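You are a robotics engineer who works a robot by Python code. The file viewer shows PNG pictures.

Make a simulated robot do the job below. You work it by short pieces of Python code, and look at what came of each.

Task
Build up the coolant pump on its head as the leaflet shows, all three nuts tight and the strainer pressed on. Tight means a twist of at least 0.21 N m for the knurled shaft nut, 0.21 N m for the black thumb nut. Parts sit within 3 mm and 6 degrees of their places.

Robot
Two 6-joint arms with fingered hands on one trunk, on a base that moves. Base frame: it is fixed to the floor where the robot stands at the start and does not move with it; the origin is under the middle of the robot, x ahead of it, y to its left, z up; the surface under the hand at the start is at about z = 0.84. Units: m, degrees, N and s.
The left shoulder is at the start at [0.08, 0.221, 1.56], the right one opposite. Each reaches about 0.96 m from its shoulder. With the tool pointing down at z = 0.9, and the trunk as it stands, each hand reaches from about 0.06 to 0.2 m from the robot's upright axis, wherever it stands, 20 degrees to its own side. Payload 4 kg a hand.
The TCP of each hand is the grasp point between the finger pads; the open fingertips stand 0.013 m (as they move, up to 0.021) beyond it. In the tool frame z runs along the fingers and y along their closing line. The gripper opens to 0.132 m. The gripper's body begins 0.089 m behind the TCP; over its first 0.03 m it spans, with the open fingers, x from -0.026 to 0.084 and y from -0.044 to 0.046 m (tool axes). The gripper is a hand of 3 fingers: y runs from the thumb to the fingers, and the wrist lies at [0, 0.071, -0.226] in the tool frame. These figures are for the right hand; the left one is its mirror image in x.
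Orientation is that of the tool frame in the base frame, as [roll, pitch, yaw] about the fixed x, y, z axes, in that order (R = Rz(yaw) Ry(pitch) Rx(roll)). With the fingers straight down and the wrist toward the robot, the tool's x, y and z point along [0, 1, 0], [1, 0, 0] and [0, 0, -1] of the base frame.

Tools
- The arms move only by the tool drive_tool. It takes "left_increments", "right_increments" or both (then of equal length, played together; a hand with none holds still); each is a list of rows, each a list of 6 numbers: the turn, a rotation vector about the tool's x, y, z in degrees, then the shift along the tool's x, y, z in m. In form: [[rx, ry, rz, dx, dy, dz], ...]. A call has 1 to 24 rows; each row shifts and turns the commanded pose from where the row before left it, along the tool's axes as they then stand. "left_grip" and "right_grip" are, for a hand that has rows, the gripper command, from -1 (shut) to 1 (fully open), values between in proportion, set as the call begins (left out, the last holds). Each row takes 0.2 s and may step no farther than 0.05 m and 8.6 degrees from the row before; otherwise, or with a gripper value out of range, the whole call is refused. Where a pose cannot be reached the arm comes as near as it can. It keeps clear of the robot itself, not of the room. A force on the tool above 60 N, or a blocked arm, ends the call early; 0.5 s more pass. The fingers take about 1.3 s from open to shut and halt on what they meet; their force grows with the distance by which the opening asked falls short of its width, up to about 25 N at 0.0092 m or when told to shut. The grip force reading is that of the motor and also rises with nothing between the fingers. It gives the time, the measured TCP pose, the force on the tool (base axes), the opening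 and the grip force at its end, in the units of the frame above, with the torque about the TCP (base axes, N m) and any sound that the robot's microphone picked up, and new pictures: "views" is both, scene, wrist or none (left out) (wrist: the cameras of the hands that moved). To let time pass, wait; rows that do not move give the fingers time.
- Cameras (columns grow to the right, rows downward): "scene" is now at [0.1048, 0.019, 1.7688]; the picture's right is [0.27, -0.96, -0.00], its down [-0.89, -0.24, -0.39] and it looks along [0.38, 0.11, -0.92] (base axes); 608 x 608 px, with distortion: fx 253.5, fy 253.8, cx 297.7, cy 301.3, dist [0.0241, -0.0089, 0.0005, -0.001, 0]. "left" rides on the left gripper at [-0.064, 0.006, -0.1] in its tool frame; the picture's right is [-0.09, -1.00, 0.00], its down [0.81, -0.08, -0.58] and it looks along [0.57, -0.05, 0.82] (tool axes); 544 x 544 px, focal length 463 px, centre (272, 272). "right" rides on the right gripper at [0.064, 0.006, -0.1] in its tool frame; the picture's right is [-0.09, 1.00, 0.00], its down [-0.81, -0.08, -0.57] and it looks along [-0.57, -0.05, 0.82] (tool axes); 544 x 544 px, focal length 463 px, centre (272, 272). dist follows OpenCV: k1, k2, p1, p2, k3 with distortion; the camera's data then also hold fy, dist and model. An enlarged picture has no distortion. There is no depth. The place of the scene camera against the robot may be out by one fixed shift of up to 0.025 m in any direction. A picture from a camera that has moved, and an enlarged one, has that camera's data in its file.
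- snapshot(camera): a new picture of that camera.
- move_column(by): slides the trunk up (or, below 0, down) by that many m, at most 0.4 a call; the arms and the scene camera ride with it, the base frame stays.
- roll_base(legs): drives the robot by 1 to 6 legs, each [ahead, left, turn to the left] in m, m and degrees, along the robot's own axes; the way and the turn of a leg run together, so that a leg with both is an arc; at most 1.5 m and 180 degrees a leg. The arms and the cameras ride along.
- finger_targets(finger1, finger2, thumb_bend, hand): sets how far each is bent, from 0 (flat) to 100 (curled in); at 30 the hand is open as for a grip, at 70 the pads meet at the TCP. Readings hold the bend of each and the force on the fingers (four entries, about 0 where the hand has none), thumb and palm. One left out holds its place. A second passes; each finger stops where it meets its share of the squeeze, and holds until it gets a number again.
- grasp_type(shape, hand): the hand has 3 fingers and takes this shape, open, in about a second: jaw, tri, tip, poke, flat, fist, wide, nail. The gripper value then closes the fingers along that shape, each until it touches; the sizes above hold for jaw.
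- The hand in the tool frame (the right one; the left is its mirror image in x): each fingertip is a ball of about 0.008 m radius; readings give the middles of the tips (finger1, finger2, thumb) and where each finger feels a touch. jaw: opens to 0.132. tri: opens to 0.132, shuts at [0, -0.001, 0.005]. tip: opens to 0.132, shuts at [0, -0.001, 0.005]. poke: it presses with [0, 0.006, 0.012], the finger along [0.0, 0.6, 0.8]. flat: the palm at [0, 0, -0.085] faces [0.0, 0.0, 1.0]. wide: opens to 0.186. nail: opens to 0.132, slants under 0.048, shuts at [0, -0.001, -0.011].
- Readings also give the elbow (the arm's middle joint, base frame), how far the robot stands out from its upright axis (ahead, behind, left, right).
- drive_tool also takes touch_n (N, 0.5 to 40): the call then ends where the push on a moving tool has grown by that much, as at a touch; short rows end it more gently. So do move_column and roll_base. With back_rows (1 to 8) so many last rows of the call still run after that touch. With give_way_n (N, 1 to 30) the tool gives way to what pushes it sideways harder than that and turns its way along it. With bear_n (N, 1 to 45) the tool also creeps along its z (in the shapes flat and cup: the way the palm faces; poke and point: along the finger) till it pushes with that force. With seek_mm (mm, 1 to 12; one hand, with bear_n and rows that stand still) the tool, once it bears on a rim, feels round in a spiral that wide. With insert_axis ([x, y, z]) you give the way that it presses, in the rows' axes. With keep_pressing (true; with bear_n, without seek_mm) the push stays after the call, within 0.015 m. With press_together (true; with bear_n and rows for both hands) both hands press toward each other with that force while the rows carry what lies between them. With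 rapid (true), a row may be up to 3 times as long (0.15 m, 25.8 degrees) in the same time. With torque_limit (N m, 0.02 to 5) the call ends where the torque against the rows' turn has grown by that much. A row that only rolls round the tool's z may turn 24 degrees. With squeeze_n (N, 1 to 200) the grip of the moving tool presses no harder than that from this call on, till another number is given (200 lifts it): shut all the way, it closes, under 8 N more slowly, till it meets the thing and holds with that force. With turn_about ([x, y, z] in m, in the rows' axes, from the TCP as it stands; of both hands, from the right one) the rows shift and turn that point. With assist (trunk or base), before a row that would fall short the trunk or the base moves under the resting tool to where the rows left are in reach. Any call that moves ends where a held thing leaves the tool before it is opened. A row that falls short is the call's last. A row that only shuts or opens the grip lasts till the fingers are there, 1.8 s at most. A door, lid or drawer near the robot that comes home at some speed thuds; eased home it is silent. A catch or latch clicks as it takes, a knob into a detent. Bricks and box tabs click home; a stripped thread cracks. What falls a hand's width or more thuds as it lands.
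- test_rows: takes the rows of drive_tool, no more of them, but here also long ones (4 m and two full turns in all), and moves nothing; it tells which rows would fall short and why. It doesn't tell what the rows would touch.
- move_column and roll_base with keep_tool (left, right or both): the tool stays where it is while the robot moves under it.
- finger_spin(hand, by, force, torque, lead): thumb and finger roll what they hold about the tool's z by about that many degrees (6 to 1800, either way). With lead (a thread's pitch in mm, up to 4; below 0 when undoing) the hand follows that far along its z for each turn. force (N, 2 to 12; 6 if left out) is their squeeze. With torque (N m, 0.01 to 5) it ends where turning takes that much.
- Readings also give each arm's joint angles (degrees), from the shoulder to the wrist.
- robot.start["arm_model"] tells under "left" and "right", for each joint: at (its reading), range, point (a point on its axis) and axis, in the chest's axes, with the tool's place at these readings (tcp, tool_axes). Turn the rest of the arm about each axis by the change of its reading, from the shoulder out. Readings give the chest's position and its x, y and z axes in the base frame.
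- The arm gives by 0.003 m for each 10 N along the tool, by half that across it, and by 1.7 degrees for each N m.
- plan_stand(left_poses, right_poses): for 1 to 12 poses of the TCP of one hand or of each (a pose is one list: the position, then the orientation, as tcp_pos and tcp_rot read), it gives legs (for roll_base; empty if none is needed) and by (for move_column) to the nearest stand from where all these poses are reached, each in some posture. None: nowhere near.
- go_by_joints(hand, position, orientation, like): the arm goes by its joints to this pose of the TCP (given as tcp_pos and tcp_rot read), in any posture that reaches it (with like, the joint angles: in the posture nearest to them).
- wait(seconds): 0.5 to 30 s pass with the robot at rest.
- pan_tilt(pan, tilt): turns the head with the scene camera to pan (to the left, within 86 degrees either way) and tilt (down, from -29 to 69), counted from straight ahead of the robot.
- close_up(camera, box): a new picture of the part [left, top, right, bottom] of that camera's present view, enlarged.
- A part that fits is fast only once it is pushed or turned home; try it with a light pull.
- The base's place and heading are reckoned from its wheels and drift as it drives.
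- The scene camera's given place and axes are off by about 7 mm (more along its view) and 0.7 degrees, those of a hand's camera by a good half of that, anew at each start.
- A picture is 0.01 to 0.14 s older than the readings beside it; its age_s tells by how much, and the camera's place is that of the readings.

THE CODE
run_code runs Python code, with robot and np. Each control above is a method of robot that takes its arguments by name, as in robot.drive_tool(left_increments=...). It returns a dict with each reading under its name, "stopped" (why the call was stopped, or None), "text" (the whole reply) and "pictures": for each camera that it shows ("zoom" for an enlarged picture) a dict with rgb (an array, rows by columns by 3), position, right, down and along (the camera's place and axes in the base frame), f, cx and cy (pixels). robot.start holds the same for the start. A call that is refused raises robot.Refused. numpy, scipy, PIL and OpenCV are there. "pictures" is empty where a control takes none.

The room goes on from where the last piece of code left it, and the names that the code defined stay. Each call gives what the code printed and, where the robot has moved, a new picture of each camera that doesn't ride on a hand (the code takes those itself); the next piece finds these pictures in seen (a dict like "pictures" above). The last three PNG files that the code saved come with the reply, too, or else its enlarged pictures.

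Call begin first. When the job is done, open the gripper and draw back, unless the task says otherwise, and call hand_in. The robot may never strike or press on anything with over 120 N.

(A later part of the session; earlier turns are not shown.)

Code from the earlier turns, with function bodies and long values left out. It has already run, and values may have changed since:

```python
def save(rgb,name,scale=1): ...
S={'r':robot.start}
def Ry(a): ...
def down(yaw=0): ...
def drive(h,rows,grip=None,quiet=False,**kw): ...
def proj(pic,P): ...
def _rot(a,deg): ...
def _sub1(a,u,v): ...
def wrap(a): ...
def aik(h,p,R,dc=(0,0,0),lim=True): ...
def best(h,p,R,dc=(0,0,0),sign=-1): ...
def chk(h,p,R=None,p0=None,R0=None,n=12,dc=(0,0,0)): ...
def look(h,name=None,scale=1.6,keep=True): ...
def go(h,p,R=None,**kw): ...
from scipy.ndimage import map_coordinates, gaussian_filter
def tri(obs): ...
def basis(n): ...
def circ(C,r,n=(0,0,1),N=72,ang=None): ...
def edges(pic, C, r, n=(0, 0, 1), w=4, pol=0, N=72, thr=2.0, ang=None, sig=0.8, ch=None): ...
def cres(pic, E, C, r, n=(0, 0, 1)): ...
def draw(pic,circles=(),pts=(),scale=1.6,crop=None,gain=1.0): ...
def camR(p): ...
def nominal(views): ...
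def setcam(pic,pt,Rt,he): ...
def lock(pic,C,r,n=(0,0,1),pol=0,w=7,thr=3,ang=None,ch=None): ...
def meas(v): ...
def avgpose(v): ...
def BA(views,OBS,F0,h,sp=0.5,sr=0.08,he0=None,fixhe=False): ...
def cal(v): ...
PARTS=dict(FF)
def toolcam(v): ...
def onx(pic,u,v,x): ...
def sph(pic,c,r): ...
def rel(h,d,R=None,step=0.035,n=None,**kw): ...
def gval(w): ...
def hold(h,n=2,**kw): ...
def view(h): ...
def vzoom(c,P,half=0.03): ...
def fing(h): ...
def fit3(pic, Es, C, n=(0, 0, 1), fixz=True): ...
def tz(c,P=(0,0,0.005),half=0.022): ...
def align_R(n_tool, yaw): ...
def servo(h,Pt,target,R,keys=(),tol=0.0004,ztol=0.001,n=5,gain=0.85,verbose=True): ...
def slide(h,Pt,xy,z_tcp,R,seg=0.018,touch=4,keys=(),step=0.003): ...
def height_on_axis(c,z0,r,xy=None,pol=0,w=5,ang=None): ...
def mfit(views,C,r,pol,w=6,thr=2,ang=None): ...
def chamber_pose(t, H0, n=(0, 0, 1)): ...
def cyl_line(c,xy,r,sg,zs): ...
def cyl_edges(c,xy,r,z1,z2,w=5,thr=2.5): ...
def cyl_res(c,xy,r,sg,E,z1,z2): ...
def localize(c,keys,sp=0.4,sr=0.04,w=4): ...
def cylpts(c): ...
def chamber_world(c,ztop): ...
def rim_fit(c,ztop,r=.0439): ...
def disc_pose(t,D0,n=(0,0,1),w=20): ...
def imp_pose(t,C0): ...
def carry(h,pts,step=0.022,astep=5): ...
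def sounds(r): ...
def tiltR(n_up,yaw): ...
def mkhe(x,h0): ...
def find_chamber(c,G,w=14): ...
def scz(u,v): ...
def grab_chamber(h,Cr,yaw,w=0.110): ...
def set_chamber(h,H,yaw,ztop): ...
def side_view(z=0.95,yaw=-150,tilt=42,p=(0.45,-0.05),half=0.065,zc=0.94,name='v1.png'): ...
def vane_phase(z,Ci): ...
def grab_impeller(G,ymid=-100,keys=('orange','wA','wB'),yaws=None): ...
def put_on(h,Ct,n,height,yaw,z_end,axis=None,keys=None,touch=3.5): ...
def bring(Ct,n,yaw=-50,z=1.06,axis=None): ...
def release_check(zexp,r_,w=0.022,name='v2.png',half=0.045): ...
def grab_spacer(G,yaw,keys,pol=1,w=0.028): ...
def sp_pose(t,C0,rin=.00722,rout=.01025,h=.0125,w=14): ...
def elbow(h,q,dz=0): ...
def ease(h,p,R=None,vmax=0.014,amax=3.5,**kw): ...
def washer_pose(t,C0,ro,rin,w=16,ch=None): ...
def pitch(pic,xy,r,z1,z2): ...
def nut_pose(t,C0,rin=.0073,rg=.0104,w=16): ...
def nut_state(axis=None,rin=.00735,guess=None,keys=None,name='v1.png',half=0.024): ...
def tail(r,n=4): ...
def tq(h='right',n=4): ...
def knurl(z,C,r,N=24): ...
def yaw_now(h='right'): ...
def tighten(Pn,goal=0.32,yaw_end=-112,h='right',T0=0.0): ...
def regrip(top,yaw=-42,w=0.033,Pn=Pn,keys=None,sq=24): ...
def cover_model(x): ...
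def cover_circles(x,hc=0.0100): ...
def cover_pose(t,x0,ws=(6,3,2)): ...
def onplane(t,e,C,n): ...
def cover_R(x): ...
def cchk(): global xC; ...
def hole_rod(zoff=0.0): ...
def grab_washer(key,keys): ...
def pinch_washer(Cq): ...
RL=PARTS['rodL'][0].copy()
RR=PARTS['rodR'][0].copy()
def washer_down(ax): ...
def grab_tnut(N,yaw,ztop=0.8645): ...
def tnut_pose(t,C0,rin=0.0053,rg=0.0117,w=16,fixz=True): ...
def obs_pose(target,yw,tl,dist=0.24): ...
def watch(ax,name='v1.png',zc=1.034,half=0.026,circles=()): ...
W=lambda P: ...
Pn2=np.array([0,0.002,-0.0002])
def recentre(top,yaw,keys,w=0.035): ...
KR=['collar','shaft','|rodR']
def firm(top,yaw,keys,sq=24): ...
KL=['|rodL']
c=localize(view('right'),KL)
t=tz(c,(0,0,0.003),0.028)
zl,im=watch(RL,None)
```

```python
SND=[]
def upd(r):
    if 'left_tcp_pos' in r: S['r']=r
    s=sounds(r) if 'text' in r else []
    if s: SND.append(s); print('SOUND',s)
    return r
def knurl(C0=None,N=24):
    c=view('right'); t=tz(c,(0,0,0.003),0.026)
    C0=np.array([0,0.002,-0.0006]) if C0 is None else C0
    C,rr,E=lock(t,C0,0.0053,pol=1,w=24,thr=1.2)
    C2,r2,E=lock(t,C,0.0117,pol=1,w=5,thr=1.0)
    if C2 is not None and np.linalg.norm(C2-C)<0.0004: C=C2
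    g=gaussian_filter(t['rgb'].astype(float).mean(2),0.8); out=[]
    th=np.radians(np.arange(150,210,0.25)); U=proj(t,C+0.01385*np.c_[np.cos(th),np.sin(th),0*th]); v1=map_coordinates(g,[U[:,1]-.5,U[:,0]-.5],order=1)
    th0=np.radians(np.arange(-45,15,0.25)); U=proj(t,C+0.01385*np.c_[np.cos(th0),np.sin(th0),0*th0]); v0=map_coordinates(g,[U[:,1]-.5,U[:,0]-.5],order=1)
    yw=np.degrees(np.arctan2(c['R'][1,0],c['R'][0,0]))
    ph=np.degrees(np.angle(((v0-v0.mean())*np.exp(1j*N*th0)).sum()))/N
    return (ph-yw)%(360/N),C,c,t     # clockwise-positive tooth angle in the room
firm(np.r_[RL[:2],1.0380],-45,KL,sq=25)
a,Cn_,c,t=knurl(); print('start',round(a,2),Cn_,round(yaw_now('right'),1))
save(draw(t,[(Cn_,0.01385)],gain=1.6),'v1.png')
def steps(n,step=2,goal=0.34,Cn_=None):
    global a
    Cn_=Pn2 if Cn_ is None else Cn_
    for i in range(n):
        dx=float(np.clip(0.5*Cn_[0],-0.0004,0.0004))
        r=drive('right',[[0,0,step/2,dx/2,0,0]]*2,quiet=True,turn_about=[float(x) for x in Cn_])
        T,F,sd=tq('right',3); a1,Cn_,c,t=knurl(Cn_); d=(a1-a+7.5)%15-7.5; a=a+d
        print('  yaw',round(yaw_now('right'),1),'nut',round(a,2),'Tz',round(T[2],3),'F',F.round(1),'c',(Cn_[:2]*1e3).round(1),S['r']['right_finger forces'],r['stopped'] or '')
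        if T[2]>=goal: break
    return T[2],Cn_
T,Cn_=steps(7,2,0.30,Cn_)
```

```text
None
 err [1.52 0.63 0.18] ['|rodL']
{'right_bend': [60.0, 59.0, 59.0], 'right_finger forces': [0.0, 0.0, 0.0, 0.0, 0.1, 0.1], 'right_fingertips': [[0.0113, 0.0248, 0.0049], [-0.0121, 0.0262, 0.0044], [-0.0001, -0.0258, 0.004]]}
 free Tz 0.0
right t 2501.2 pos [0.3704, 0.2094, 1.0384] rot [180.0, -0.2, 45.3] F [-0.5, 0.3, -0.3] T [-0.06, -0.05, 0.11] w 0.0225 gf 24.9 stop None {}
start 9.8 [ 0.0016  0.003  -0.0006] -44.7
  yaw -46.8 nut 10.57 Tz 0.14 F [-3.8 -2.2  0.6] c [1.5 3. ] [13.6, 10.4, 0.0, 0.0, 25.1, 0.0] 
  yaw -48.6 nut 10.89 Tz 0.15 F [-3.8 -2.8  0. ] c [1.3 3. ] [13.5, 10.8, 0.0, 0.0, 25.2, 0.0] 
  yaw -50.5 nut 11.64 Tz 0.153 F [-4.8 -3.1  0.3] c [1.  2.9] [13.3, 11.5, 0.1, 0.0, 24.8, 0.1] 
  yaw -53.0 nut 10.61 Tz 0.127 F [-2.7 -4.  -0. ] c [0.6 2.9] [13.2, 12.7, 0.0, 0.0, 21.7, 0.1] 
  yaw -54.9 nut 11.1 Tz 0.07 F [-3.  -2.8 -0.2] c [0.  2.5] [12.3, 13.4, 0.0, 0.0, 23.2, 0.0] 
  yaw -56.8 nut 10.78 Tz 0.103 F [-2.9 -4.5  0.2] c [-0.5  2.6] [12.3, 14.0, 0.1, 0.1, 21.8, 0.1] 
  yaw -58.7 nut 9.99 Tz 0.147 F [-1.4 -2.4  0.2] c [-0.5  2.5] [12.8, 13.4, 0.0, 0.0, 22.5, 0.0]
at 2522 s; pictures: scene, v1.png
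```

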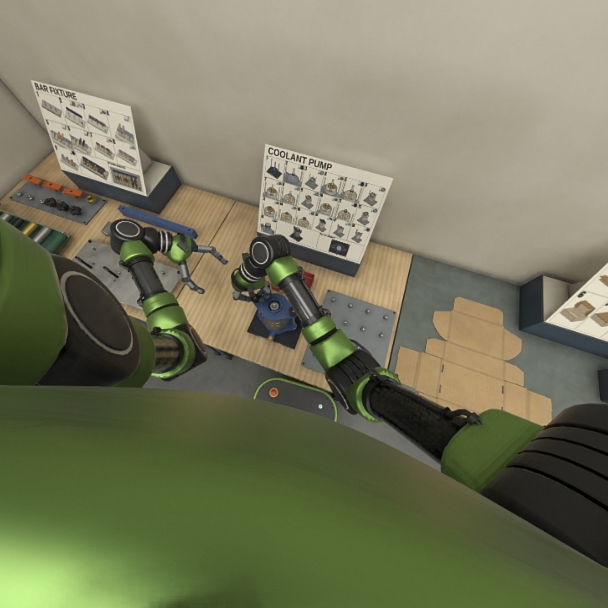

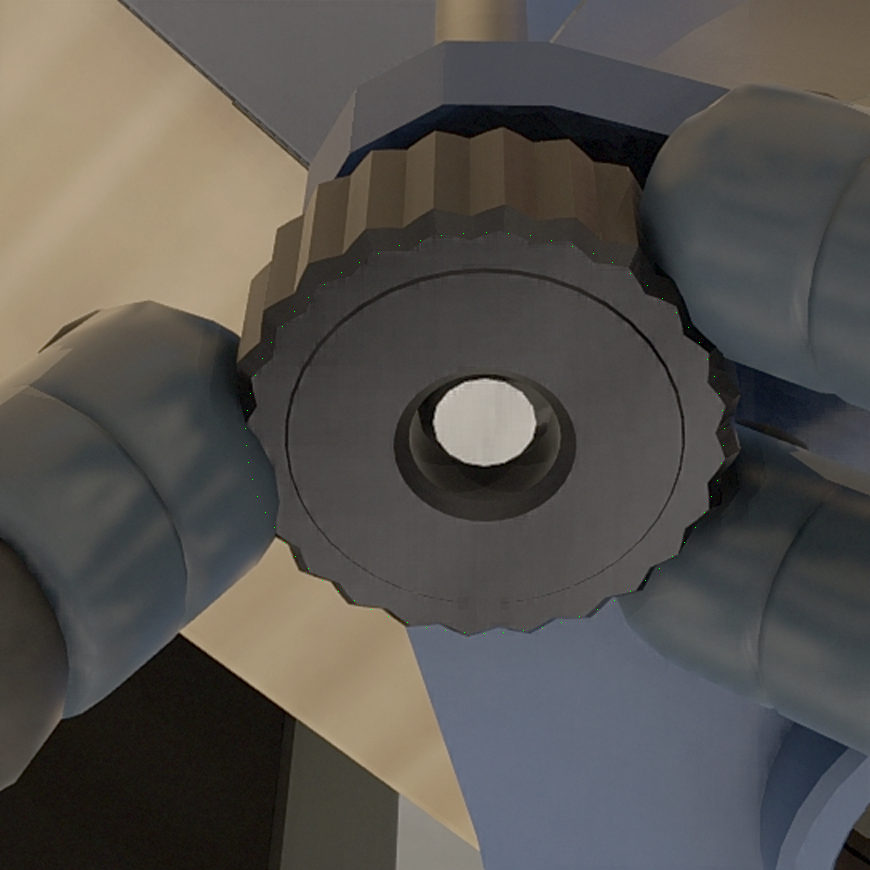

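```python
def steps(n,step=2,goal=0.34,Cn_=None,gain=0.0,yaw_end=-110):
    global a
    Cn_=Pn2 if Cn_ is None else Cn_; best_=0
    for i in range(n):
        if yaw_now('right')-step<yaw_end: break
        dx=float(np.clip(gain*Cn_[0],-0.0002,0.0002))
        r=drive('right',[[0,0,step/2,dx/2,0,0]]*2,quiet=True,turn_about=[float(x) for x in Cn_]); T0=r['right_wrist_torque'][2]
        T,F,sd=tq('right',3); a1,Cn_,c,t=knurl(Cn_); d=(a1-a+7.5)%15-7.5; a=a+d; best_=max(best_,T[2])
        print('  yaw',round(yaw_now('right'),1),'nut',round(a,1),'Tz',T0,round(T[2],3),'F',F.round(1),'c',(Cn_[:2]*1e3).round(1),[S['r']['right_finger forces'][k] for k in(0,1,4)],r['stopped'] or '')
        if T[2]>=goal or abs(Cn_[0])>0.004: break
    return best_,Cn_
T,Cn_=steps(16,2,0.36,Cn_)
```

```text
yaw -60.6 nut 10.5 Tz 0.22 0.223 F [-0.4 -3.5  0.4] c [-0.7  2.4] [12.3, 13.4, 21.4] 
  yaw -62.4 nut 14.7 Tz 0.27 0.25 F [ 2.2 -2.  -0.5] c [-0.5  2.4] [13.3, 12.9, 21.3] 
  yaw -64.5 nut 10.5 Tz 0.28 0.277 F [ 2.3 -2.2 -0.2] c [-0.8  2.5] [13.1, 13.5, 21.3] 
  yaw -66.4 nut 11.4 Tz 0.28 0.317 F [ 2.3 -2.   0.2] c [-0.9  2.5] [13.2, 13.8, 21.6] 
  yaw -68.3 nut 12.6 Tz 0.29 0.3 F [ 1.3 -3.3  0.1] c [-1.1  2.6] [12.6, 14.6, 21.6] 
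  yaw -70.2 nut 14.0 Tz 0.31 0.353 F [ 2.3 -3.3 -0.4] c [-1.2  2.6] [13.4, 14.6, 21.7] 
  yaw -72.1 nut 15.9 Tz 0.34 0.31 F [ 2.6 -3.2  0. ] c [-0.9  2.7] [13.0, 14.5, 21.3] 
  yaw -74.5 nut 18.0 Tz 0.33 0.333 F [ 2.2 -2.9 -0. ] c [-1.2  2.8] [13.3, 14.6, 21.8] 
  yaw -76.4 nut 19.3 Tz 0.35 0.307 F [ 1.  -2.7  0.2] c [-1.2  2.7] [13.2, 14.9, 22.3] 
  yaw -78.1 nut 20.7 Tz 0.38 0.363 F [ 0.6 -3.9 -0.1] c [-1.3  2.8] [13.3, 15.5, 22.1]
at 2550 s; pictures: scene, 2764_zoom.png, 2771_zoom.png, 2778_zoom.png
```

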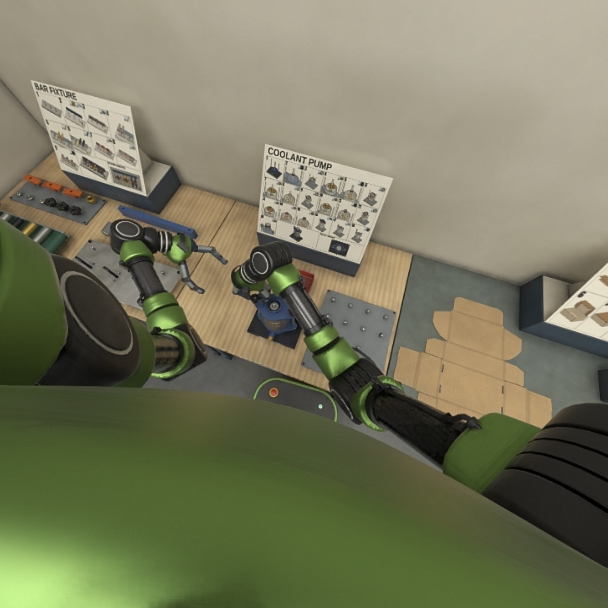

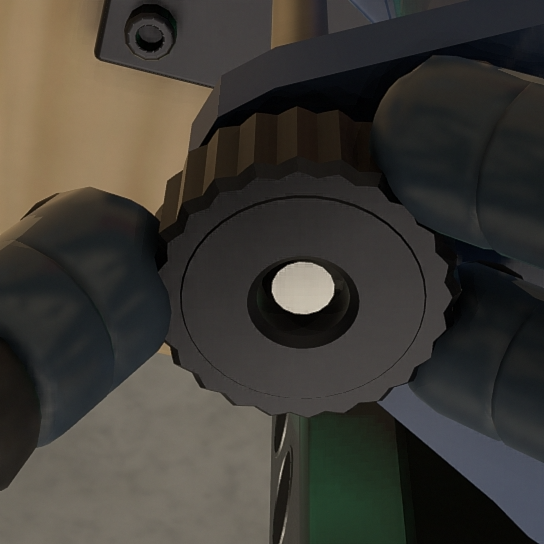

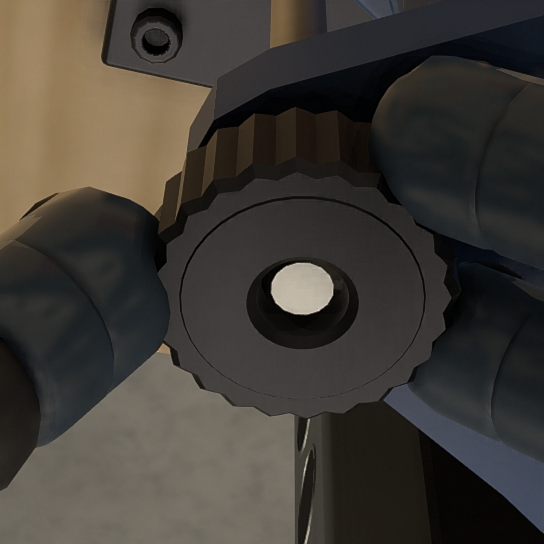

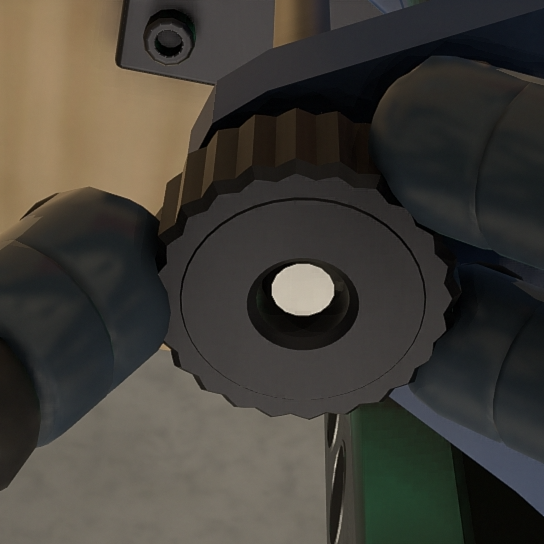

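```python
print('left final',tq('right',6))
hold('right',2,grip=gval(0.035),quiet=True); rel('right',[0,0,0.035],step=0.006,quiet=True)
go('right',np.r_[RR[:2],1.072]-down(-58)@Pn2,down(-58),quiet=True)
c=servo('right',Pn2,np.r_[RR[:2],1.060],down(-58),KR,tol=0.0008,n=2)
r=rel('right',[0,0,-0.0225],step=0.003,touch_n=3)
firm(np.r_[RR[:2],1.038],-58,KR,sq=25)
a,Cn_,c,t=knurl(); print('start',round(a,2),Cn_,round(yaw_now('right'),1))
T,Cn_=steps(14,1.5,0.35,Cn_,yaw_end=-118)
save(draw(t,gain=1.6),'v1.png'); print(SND)
```

```text
left final (array([-0.0117, -0.0067,  0.35  ]), array([ 0.0167, -3.9833, -0.2   ]), array([0.0167, 0.0047, 0.0224]))
 err mm [  1.94  -1.44 -15.31] ang 0.46 ['collar', 'shaft'] [-0.26  0.09  0.08]
 err mm [-0.79  0.47  1.75] ang 0.39 ['collar', 'shaft'] [ 0.55  0.58 -0.2 ]
 err mm [ 0.74 -0.39 -0.12] ang 0.58 ['collar', 'shaft'] [0.1  0.8  0.11]
right t 2563.1 pos [0.363, 0.0836, 1.0364] rot [-179.8, 0.5, 32.3] F [0.0, 0.4, 0.6] T [-0.01, 0.01, 0.0] w 0.0341 gf 0.0 stop None {}
None
 err [ 0.21 -0.22  0.62] ['collar', 'shaft']
{'right_bend': [59.0, 59.0, 60.0], 'right_finger forces': [0.0, 0.0, 0.1, 0.0, 0.0, 0.0], 'right_fingertips': [[0.0127, 0.0256, 0.005], [-0.0118, 0.0249, 0.0056], [0.0005, -0.0269, 0.0036]]}
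 free Tz 0.0
right t 2570.3 pos [0.3607, 0.0817, 1.0377] rot [180.0, 0.0, 32.4] F [-1.3, 0.6, -0.4] T [-0.05, -0.04, 0.09] w 0.022 gf 24.7 stop None {}
start 12.31 [-0.0005  0.0021 -0.0006] -57.6
  yaw -59.1 nut 12.4 Tz 0.15 0.143 F [-1.8  1.2 -0. ] c [-0.5  2.1] [13.2, 12.6, 25.3] 
  yaw -60.5 nut 12.6 Tz 0.2 0.193 F [-1.1  0.5 -0.1] c [-0.5  2.1] [14.5, 12.4, 25.3] 
  yaw -61.9 nut 12.8 Tz 0.27 0.23 F [-1.4  1.4  0.3] c [-0.3  2.1] [15.3, 12.1, 25.9] 
  yaw -63.4 nut 13.0 Tz 0.22 0.213 F [-1.8  0.6 -0.7] c [-0.5  1.9] [15.2, 12.7, 24.4] 
  yaw -65.0 nut 13.1 Tz 0.18 0.19 F [-0.9  0.6 -0.3] c [-0.9  1.8] [14.8, 13.7, 24.0] 
  yaw -66.9 nut 13.1 Tz 0.11 0.097 F [ 3.5 -1.3  0. ] c [-1.3  2. ] [15.2, 14.7, 21.4] 
  yaw -68.3 nut 13.0 Tz 0.14 0.147 F [ 4.5  1.1 -1.7] c [-1.4  1.9] [15.5, 13.5, 21.6] 
  yaw -69.8 nut 12.9 Tz 0.14 0.16 F [4.8 1.7 0.4] c [-1.7  1.8] [15.4, 13.5, 21.8] 
  yaw -71.2 nut 12.9 Tz 0.14 0.203 F [4.4 1.9 0.1] c [-2.   1.7] [15.3, 13.7, 22.2] 
  yaw -72.6 nut 13.0 Tz 0.22 0.223 F [ 4.9  1.8 -0.2] c [-2.2  1.8] [15.6, 14.0, 22.1] 
  yaw -73.8 nut 13.0 Tz 0.28 0.277 F [ 5.3  1.5 -0.3] c [-2.4  1.7] [15.9, 14.4, 22.2] 
  yaw -75.3 nut 13.1 Tz 0.25 0.273 F [ 5.1  1.5 -0.2] c [-2.6  1.7] [15.9, 14.4, 22.4] 
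  yaw -76.8 nut 13.3 Tz 0.28 0.303 F [6.5 2.5 0.3] c [-2.6  1.7] [17.1, 13.9, 22.9] 
  yaw -78.3 nut 13.4 Tz 0.32 0.337 F [ 6.6  1.7 -0.4] c [-2.5  1.7] [17.3, 14.2, 23.1] 
[]
at 2611 s; pictures: scene, v1.png
```

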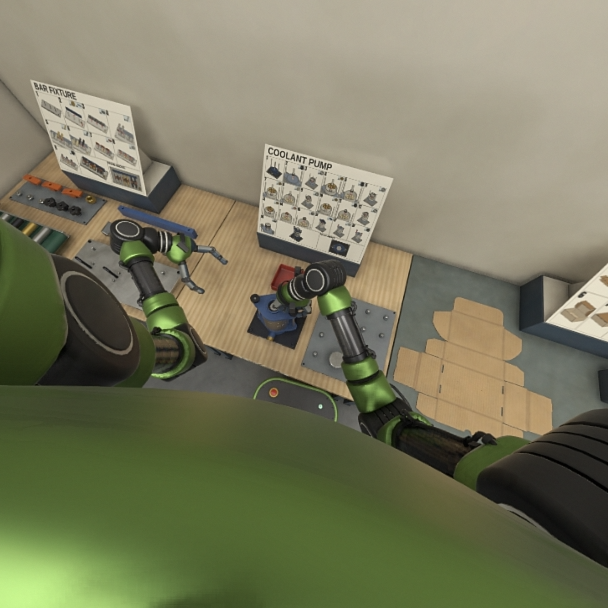

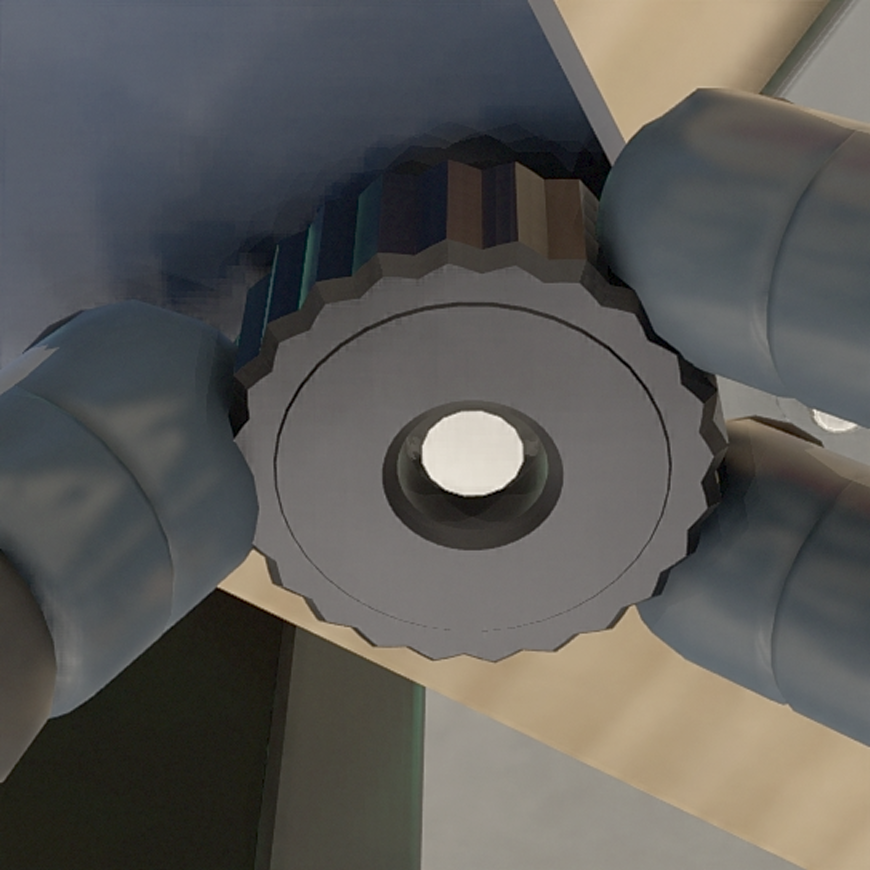

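```python
T,Cn_=steps(5,1.5,0.39,Cn_,yaw_end=-118); print(T,SND)
```

```text
yaw -79.9 nut 13.5 Tz 0.37 0.37 F [ 6.3  1.2 -0.6] c [-2.5  1.7] [17.1, 14.1, 23.7] 
  yaw -81.2 nut 13.6 Tz 0.35 0.347 F [4.8 1.5 0.1] c [-2.7  1.8] [15.6, 14.7, 23.7] 
  yaw -82.9 nut 13.7 Tz 0.37 0.363 F [ 6.   1.  -0.1] c [-2.5  1.8] [16.2, 14.1, 24.6] 
  yaw -84.3 nut 13.7 Tz 0.37 0.333 F [4.1 1.2 0.2] c [-2.   1.8] [14.8, 13.5, 24.6] 
  yaw -85.6 nut 13.7 Tz 0.38 0.367 F [ 3.9  2.3 -0.4] c [-1.6  1.8] [15.5, 13.0, 25.2] 
0.36999999999999994 []
at 2625 s; pictures: scene, 2933_zoom.png, 2940_zoom.png, 2947_zoom.png
```

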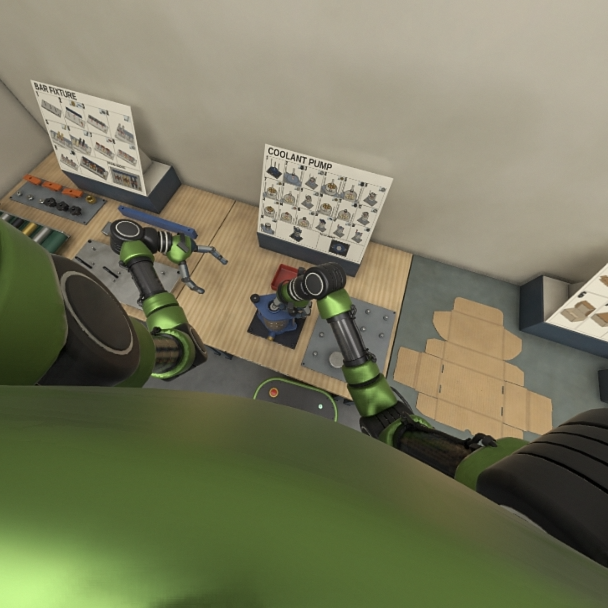

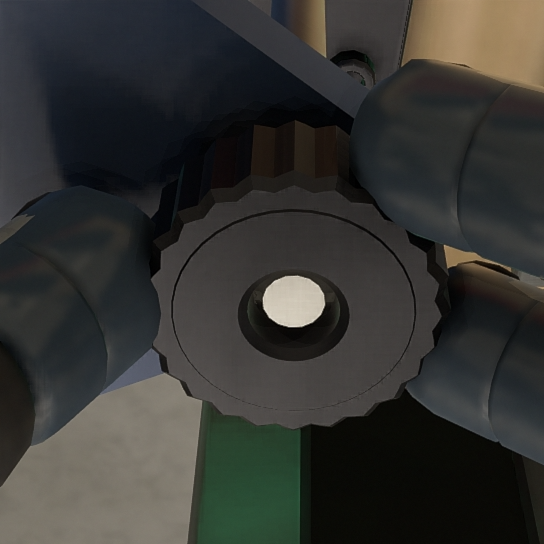

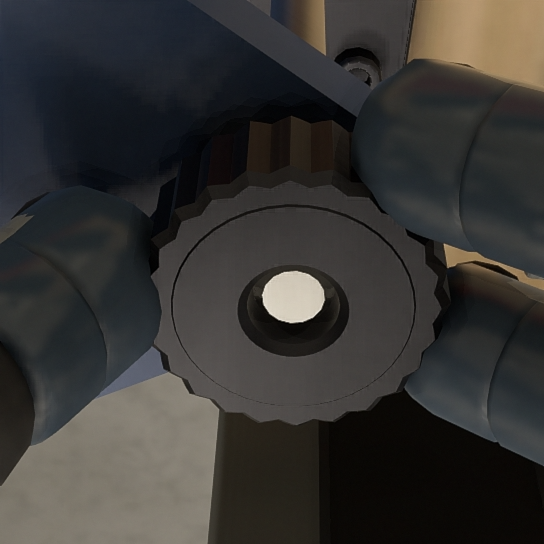

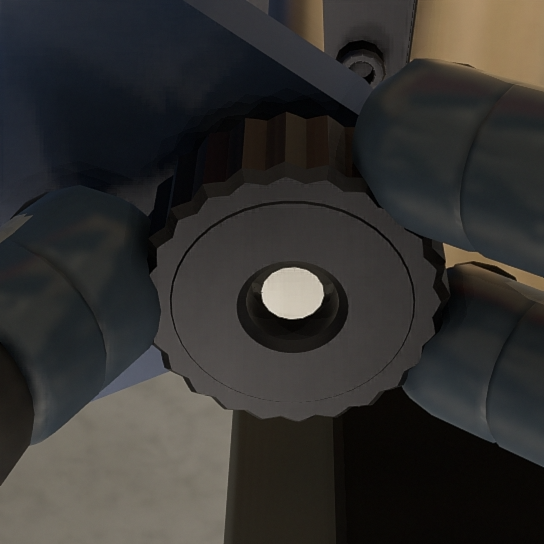

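```python
hold('right',2,grip=gval(0.036),quiet=True); rel('right',[0,0,0.035],step=0.006,quiet=True)
c=localize(view('right'),KR); save(draw(c,gain=1.4),'v2.png')
go('right',[0.35,-0.03,1.07],down(-90),quiet=True)
G=PARTS['strainer'][0].copy()
print([(yw,round(float(best('right',G-[0,0,0.005],down(yw))[1]),1),round(float(best('right',G+[0,0,0.06],down(yw))[1]),1)) for yw in (-60,-75,-90,-105,-120)])
Rp=down(-95)
go('right',G+[0,0,0.045],Rp,grip=gval(0.068))
c=view('right'); z=vzoom(c,G-[0,0,0.012],0.045); C_,r_,E=lock(z,G,0.0266,pol=-1,w=10); print(C_,r_,len(E))
save(draw(z,[(C_,r_),(np.r_[C_[:2],0.8465],0.0272)],scale=2,gain=1.3),'v1.png')
```

```text
[(-60, 21.8, 13.5), (-75, 31.3, 23.3), (-90, 41.9, 32.5), (-105, 40.7, 30.9), (-120, 38.6, 29.6)]
right t 2632.6 pos [0.2904, -0.0999, 0.9211] rot [179.9, -0.4, -5.3] F [-0.2, 0.1, -0.5] T [-0.01, -0.02, -0.02] w 0.0672 gf 0.1 stop None {}
[ 0.2895 -0.0988  0.8767] 0.026579020197188667 54
at 2633 s; pictures: scene, v2.png, v1.png
```

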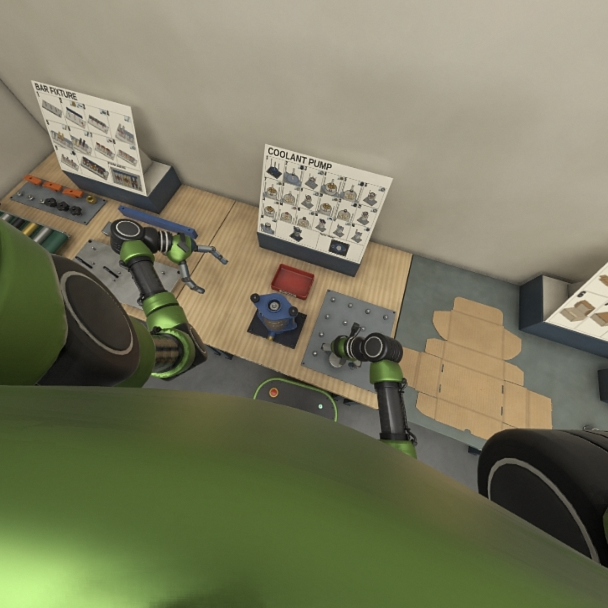

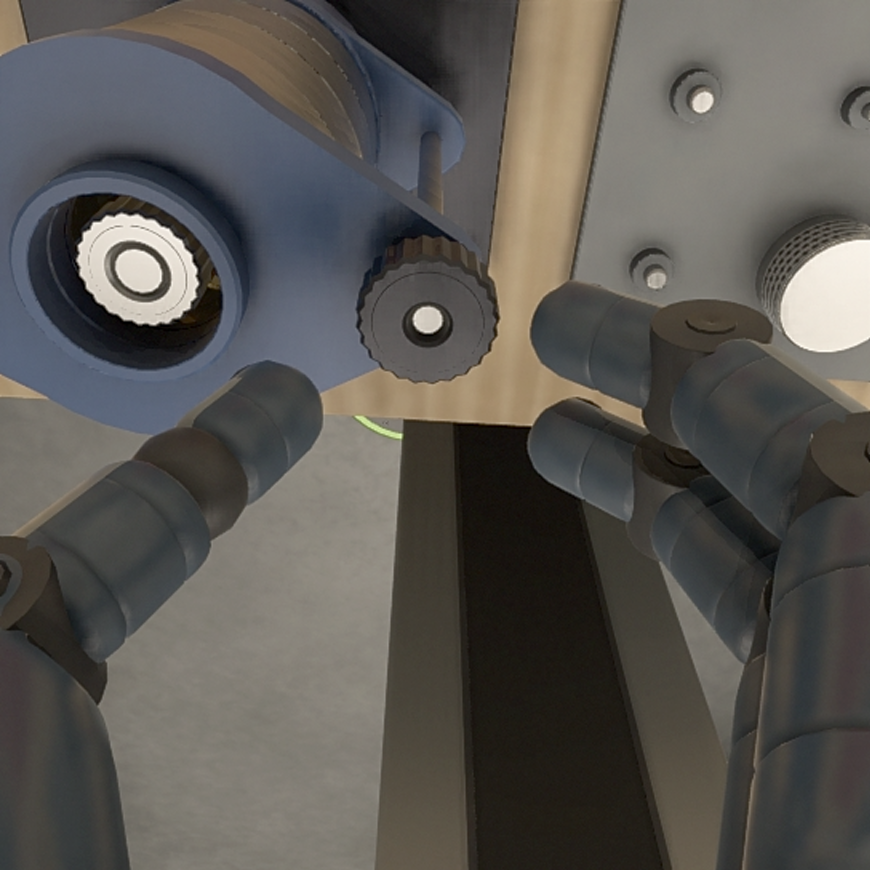

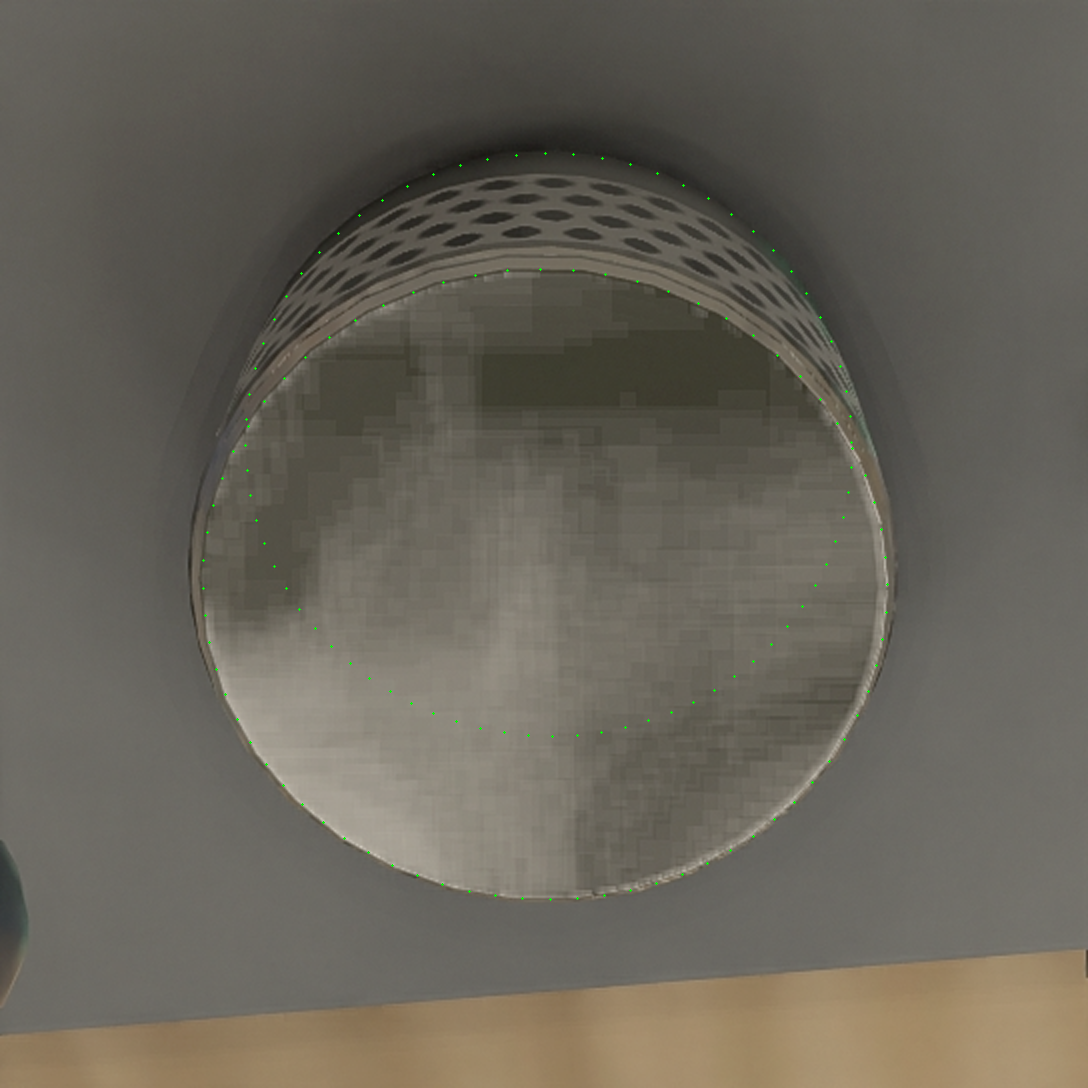

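```python
G=C_.copy(); Pt=np.array([0,0.0012,0])
c=servo('right',Pt,G+[0,0,0.018],Rp,(),tol=0.0009,n=3)
r=rel('right',[0,0,0.8725-c['P'][2]],step=0.003,touch_n=3)
r=hold('right',2,grip=-1,squeeze_n=12,quiet=True); r=hold('right',2); fing('right')
def str_pose(t,C0,w=14):
    C=np.array(C0,float); n=np.array([0,0,1.])
    for ww in (w,6,3):
        E=edges(t,C,0.0266,n,w=ww,pol=0,thr=2,N=120); C,n2,res=fit3(t,[(E,0.0266,0)],C,n,fixz=True)
    print('  strainer',C,n2,len(E),round(res,2)); return C,n2,E
c=view('right'); Cs0=c['R'].T@(G-c['P']); print(Cs0)
r=rel('right',[0,0,0.012],step=0.002); r=rel('right',[0,0,0.02],step=0.005); fing('right'); print(tq('right',3))
c=view('right'); t=tz(c,(0,0,0.006),0.042); Cs,ns,E=str_pose(t,Cs0)
save(draw(t,[(Cs+np.array([0,0,0.030]),0.0273),(Cs,0.0266)],E,scale=2,gain=1.4),'v1.png')
```

```text
err mm [ -1.19   1.46 -26.53] ang 0.53 [] [0. 0. 0.]
 err mm [-1.13 -2.07 -0.38] ang 0.34 [] [0. 0. 0.]
 err mm [-0.33 -0.26  0.02] ang 0.33 [] [0. 0. 0.]
right t 2639.0 pos [0.2903, -0.0976, 0.8717] rot [180.0, 0.4, -5.1] F [-0.2, -0.4, -0.1] T [-0.02, 0.0, 0.02] w 0.0672 gf 0.1 stop None {}
right t 2641.0 pos [0.2903, -0.0977, 0.8714] rot [179.9, 0.3, -5.1] F [0.3, -0.8, 0.7] T [0.02, 0.0, -0.02] w 0.0471 gf 11.7 stop None {}
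{'right_bend': [56.0, 55.0, 55.0], 'right_finger forces': [6.1, 6.1, 0.1, 0.0, 12.1, 0.0], 'right_fingertips': [[0.0124, 0.032, 0.0061], [-0.0125, 0.0315, 0.0047], [0.0009, -0.0319, 0.0039]], 'right_touch': [[0.0089, 0.0261, 0.006], [-0.0091, 0.0277, 0.0051], [-0.0003, -0.0266, 0.0038]]}
[-0.0009  0.0018 -0.0051]
right t 2643.6 pos [0.2894, -0.0979, 0.8841] rot [179.9, 0.3, -5.1] F [-0.5, -0.9, 0.2] T [0.03, 0.01, 0.01] w 0.0471 gf 12.4 stop None {}
right t 2645.0 pos [0.2908, -0.0978, 0.906] rot [179.9, 0.3, -5.1] F [0.2, 0.5, -1.2] T [-0.03, -0.03, -0.02] w 0.0471 gf 10.8 stop None {}
{'right_bend': [56.0, 55.0, 55.0], 'right_finger forces': [6.1, 6.1, 0.0, 0.0, 12.1, 0.1], 'right_fingertips': [[0.0124, 0.032, 0.0061], [-0.0125, 0.0315, 0.0047], [0.0009, -0.0319, 0.0039]], 'right_touch': [[0.0098, 0.0267, 0.006], [-0.0093, 0.0275, 0.0053], [0.0004, -0.0263, 0.004]]}
(array([0.02  , 0.0067, 0.0267]), array([ 0.2   , -0.4   , -0.1667]), array([0.0216, 0.0047, 0.0094]))
  strainer [-0.0014  0.0023 -0.0051] [-0.01   -0.0178  0.9998] 119 0.62
at 2647 s; pictures: scene, v1.png
```

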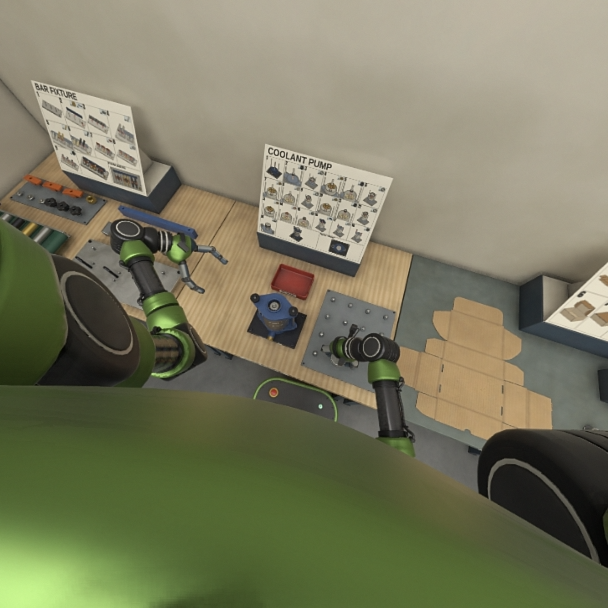

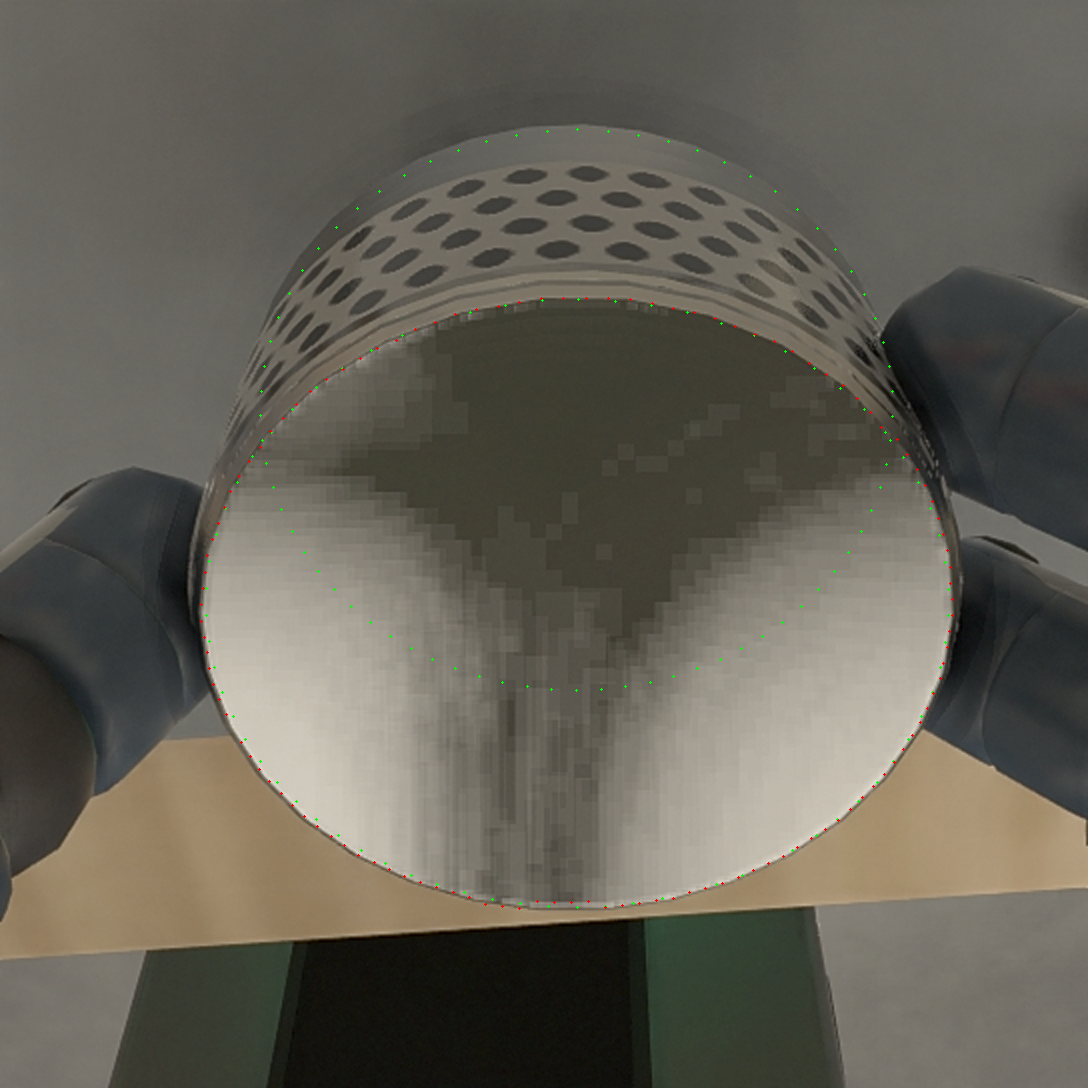

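```python
Cs=np.array([-0.0009,0.0022,-0.0057]); ns=np.array([0.003,-0.006,1.]); ns/=np.linalg.norm(ns); Pb=Cs+ns*0.030
CO=np.array([0.3675,0.1440,1.0295]); Rg=align_R(ns,-55)
ease('right',[0.33,-0.06,1.0],down(-90)); ease('right',[0.36,-0.01,1.085],down(-85)); ease('right',np.r_[(CO-Rg@Pb)[:2],1.08],Rg)
pO3=np.array([0.475,0.30,1.045]); RO3=down(150)@Ry(44); print(chk('left',pO3,RO3)); go('left',pO3,RO3,quiet=True)
KS=['rodL','rodR','|rodL','|rodR']
c=servo('right',Pb,CO+[0,0,0.006],Rg,KS,tol=0.0006,n=4)
cl=localize(view('left'),['|rodL','|rodR']); print(cl['used'],cl['corr'])
W=lambda P:c['P']+c['R']@P
zl=vzoom(cl,CO+[0,0,0.012],0.045)
save(draw(zl,[(CO-[0,0,0.001],0.0237),(W(Pb),0.0273,c['R']@ns),(W(Cs),0.0266,c['R']@ns)],scale=2,gain=1.6)[::-1,::-1],'v1.png')
save(draw(c,[(CO-[0,0,0.001],0.0237),(CO-[0,0,0.010],0.0237),(W(Pb),0.0273,c['R']@ns),PARTS['rodL'],PARTS['rodR']],scale=2,gain=1.5),'v2.png')
```

```text
(np.float64(10.7), np.float64(1.3), array([  31.,   16.,    0.,   80.,   57., -102.,  146.]))
 err mm [ -0.52   0.13 -20.43] ang 0.46 ['rodL'] [0.08 0.8  0.1 ]
 err mm [ 0.08 -0.33  0.46] ang 0.25 ['rodL', '|rodL'] [-0.48  0.06  0.18]
['|rodL'] [ 0.21 -0.16 -0.  ]
at 2661 s; pictures: scene, v1.png, v2.png
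```

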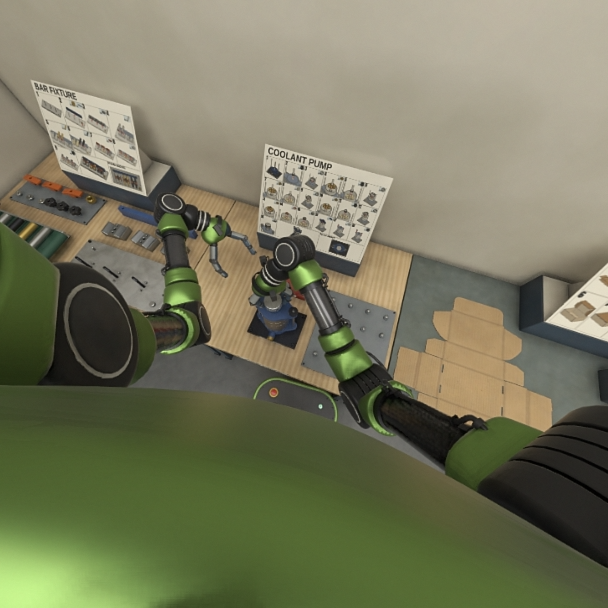

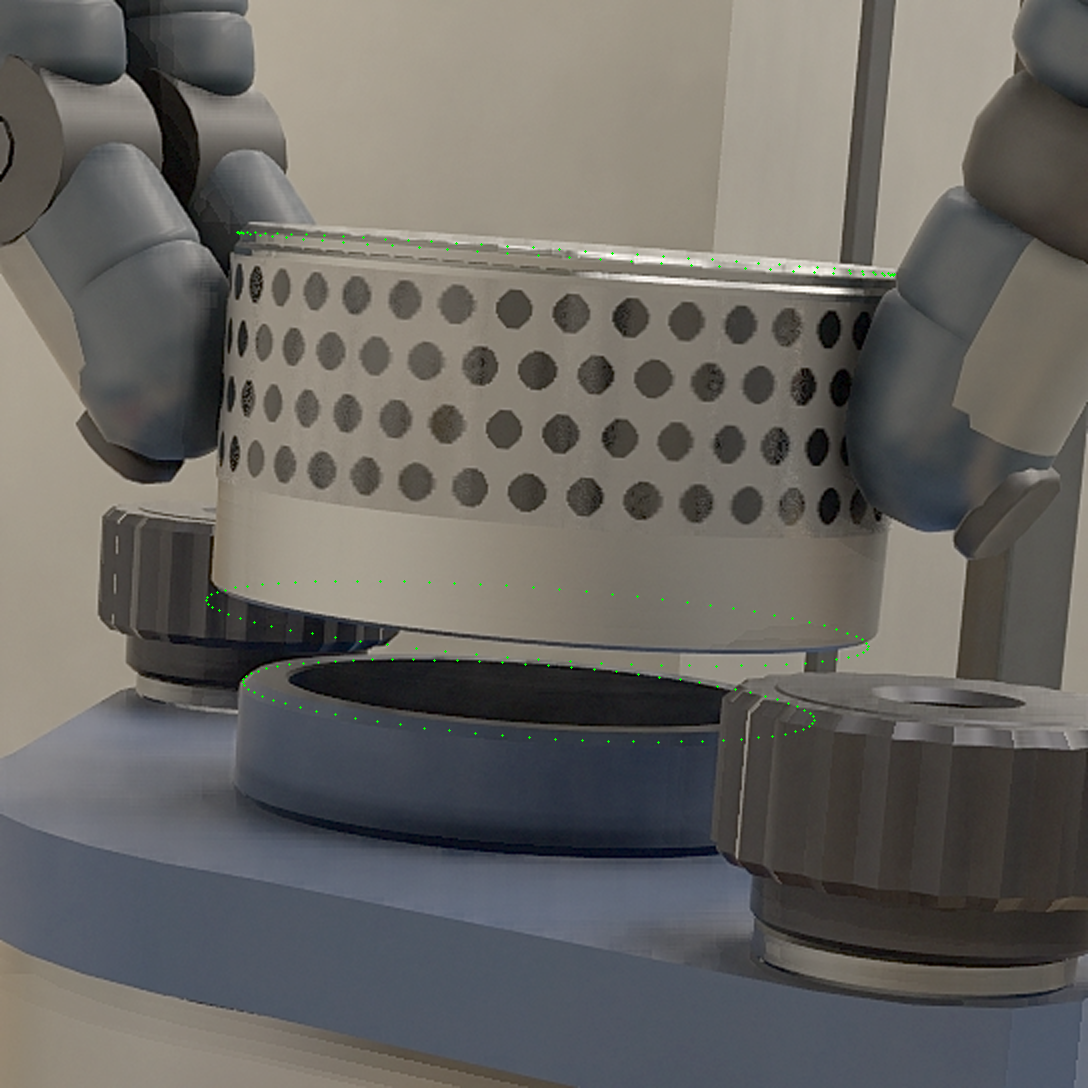

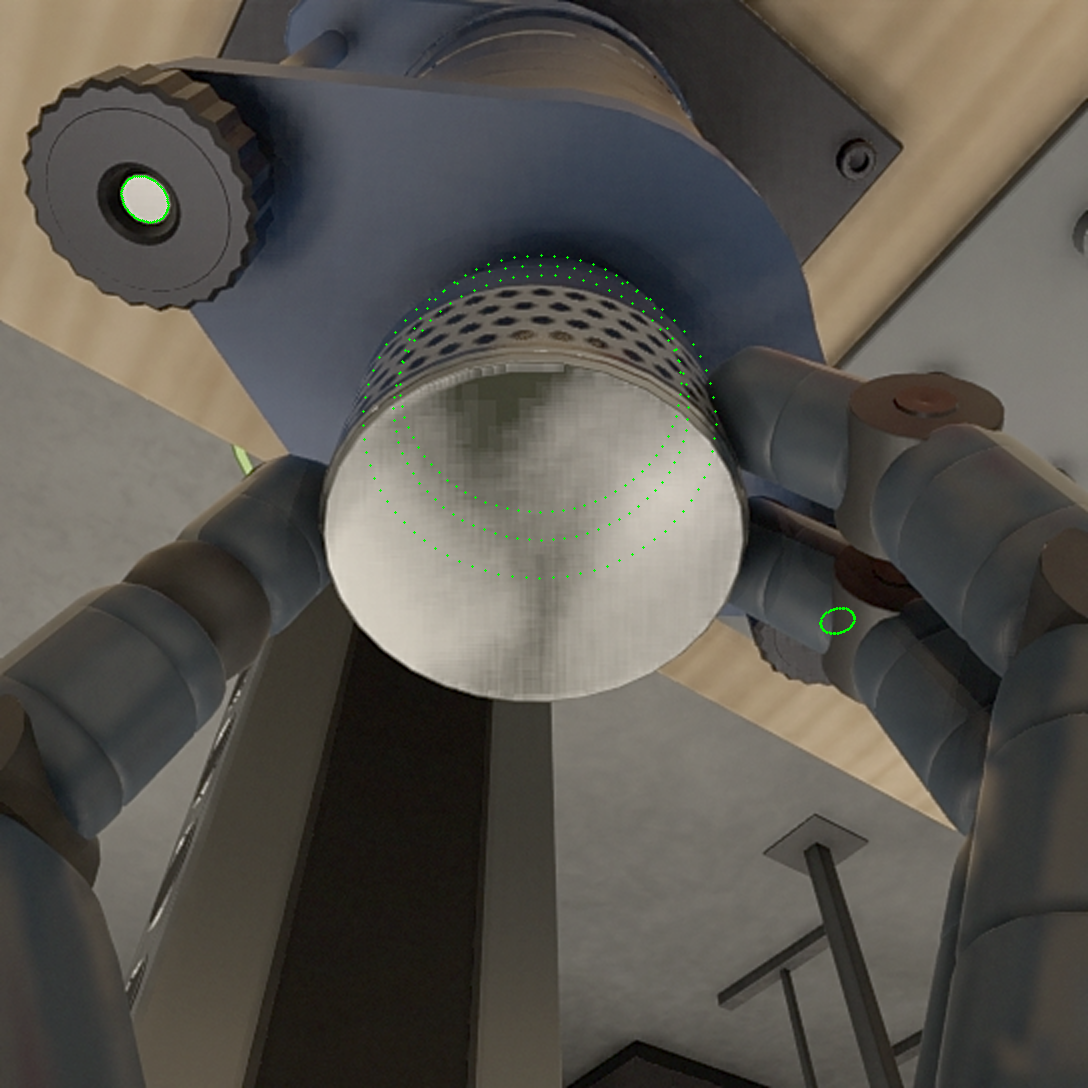

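```python
def watchS(name):
    zl=vzoom(cl,CO+[0,0,0.008],0.045)
    im=draw(zl,[(CO-[0,0,0.0098],0.0275),(CO+[0,0,0.0202],0.0266),(CO-[0,0,0.001],0.024)],scale=1.6,gain=1.6)[::-1,::-1]
    if name: save(im,name)
    return im
r=rel('right',[0.0007,-0.0005,-0.004],step=0.001,touch_n=3); im0=watchS(None)
r=rel('right',[0,0,-0.0125],step=0.0007,touch_n=4); fing('right'); print(tq('right',3))
im1=watchS(None); save(np.hstack([im0,im1]),'v1.png')
```

```text
right t 2662.2 pos [0.3662, 0.1463, 1.0569] rot [179.4, 0.0, 35.0] F [0.4, -0.3, -0.4] T [0.0, 0.04, -0.01] w 0.0472 gf 11.7 stop None {}
right t 2666.3 pos [0.3681, 0.1455, 1.0437] rot [179.4, 0.0, 35.0] F [-0.7, -0.6, 0.7] T [0.02, 0.04, -0.04] w 0.0436 gf 11.5 stop None {}
{'right_bend': [58.0, 58.0, 57.0], 'right_finger forces': [5.1, 5.3, 0.0, 0.0, 10.9, 0.1], 'right_fingertips': [[0.0119, 0.0292, 0.0049], [-0.012, 0.0286, 0.0035], [-0.0002, -0.0286, 0.0026]], 'right_touch': [[0.01, 0.0261, 0.0041], [-0.0099, 0.0261, 0.005], [0.0002, -0.0256, 0.0031]]}
(array([ 0.01  ,  0.02  , -0.0233]), array([-1.9   ,  0.1667,  0.4   ]), array([0.0163, 0.0432, 0.0047]))
at 2668 s; pictures: scene, v1.png
```

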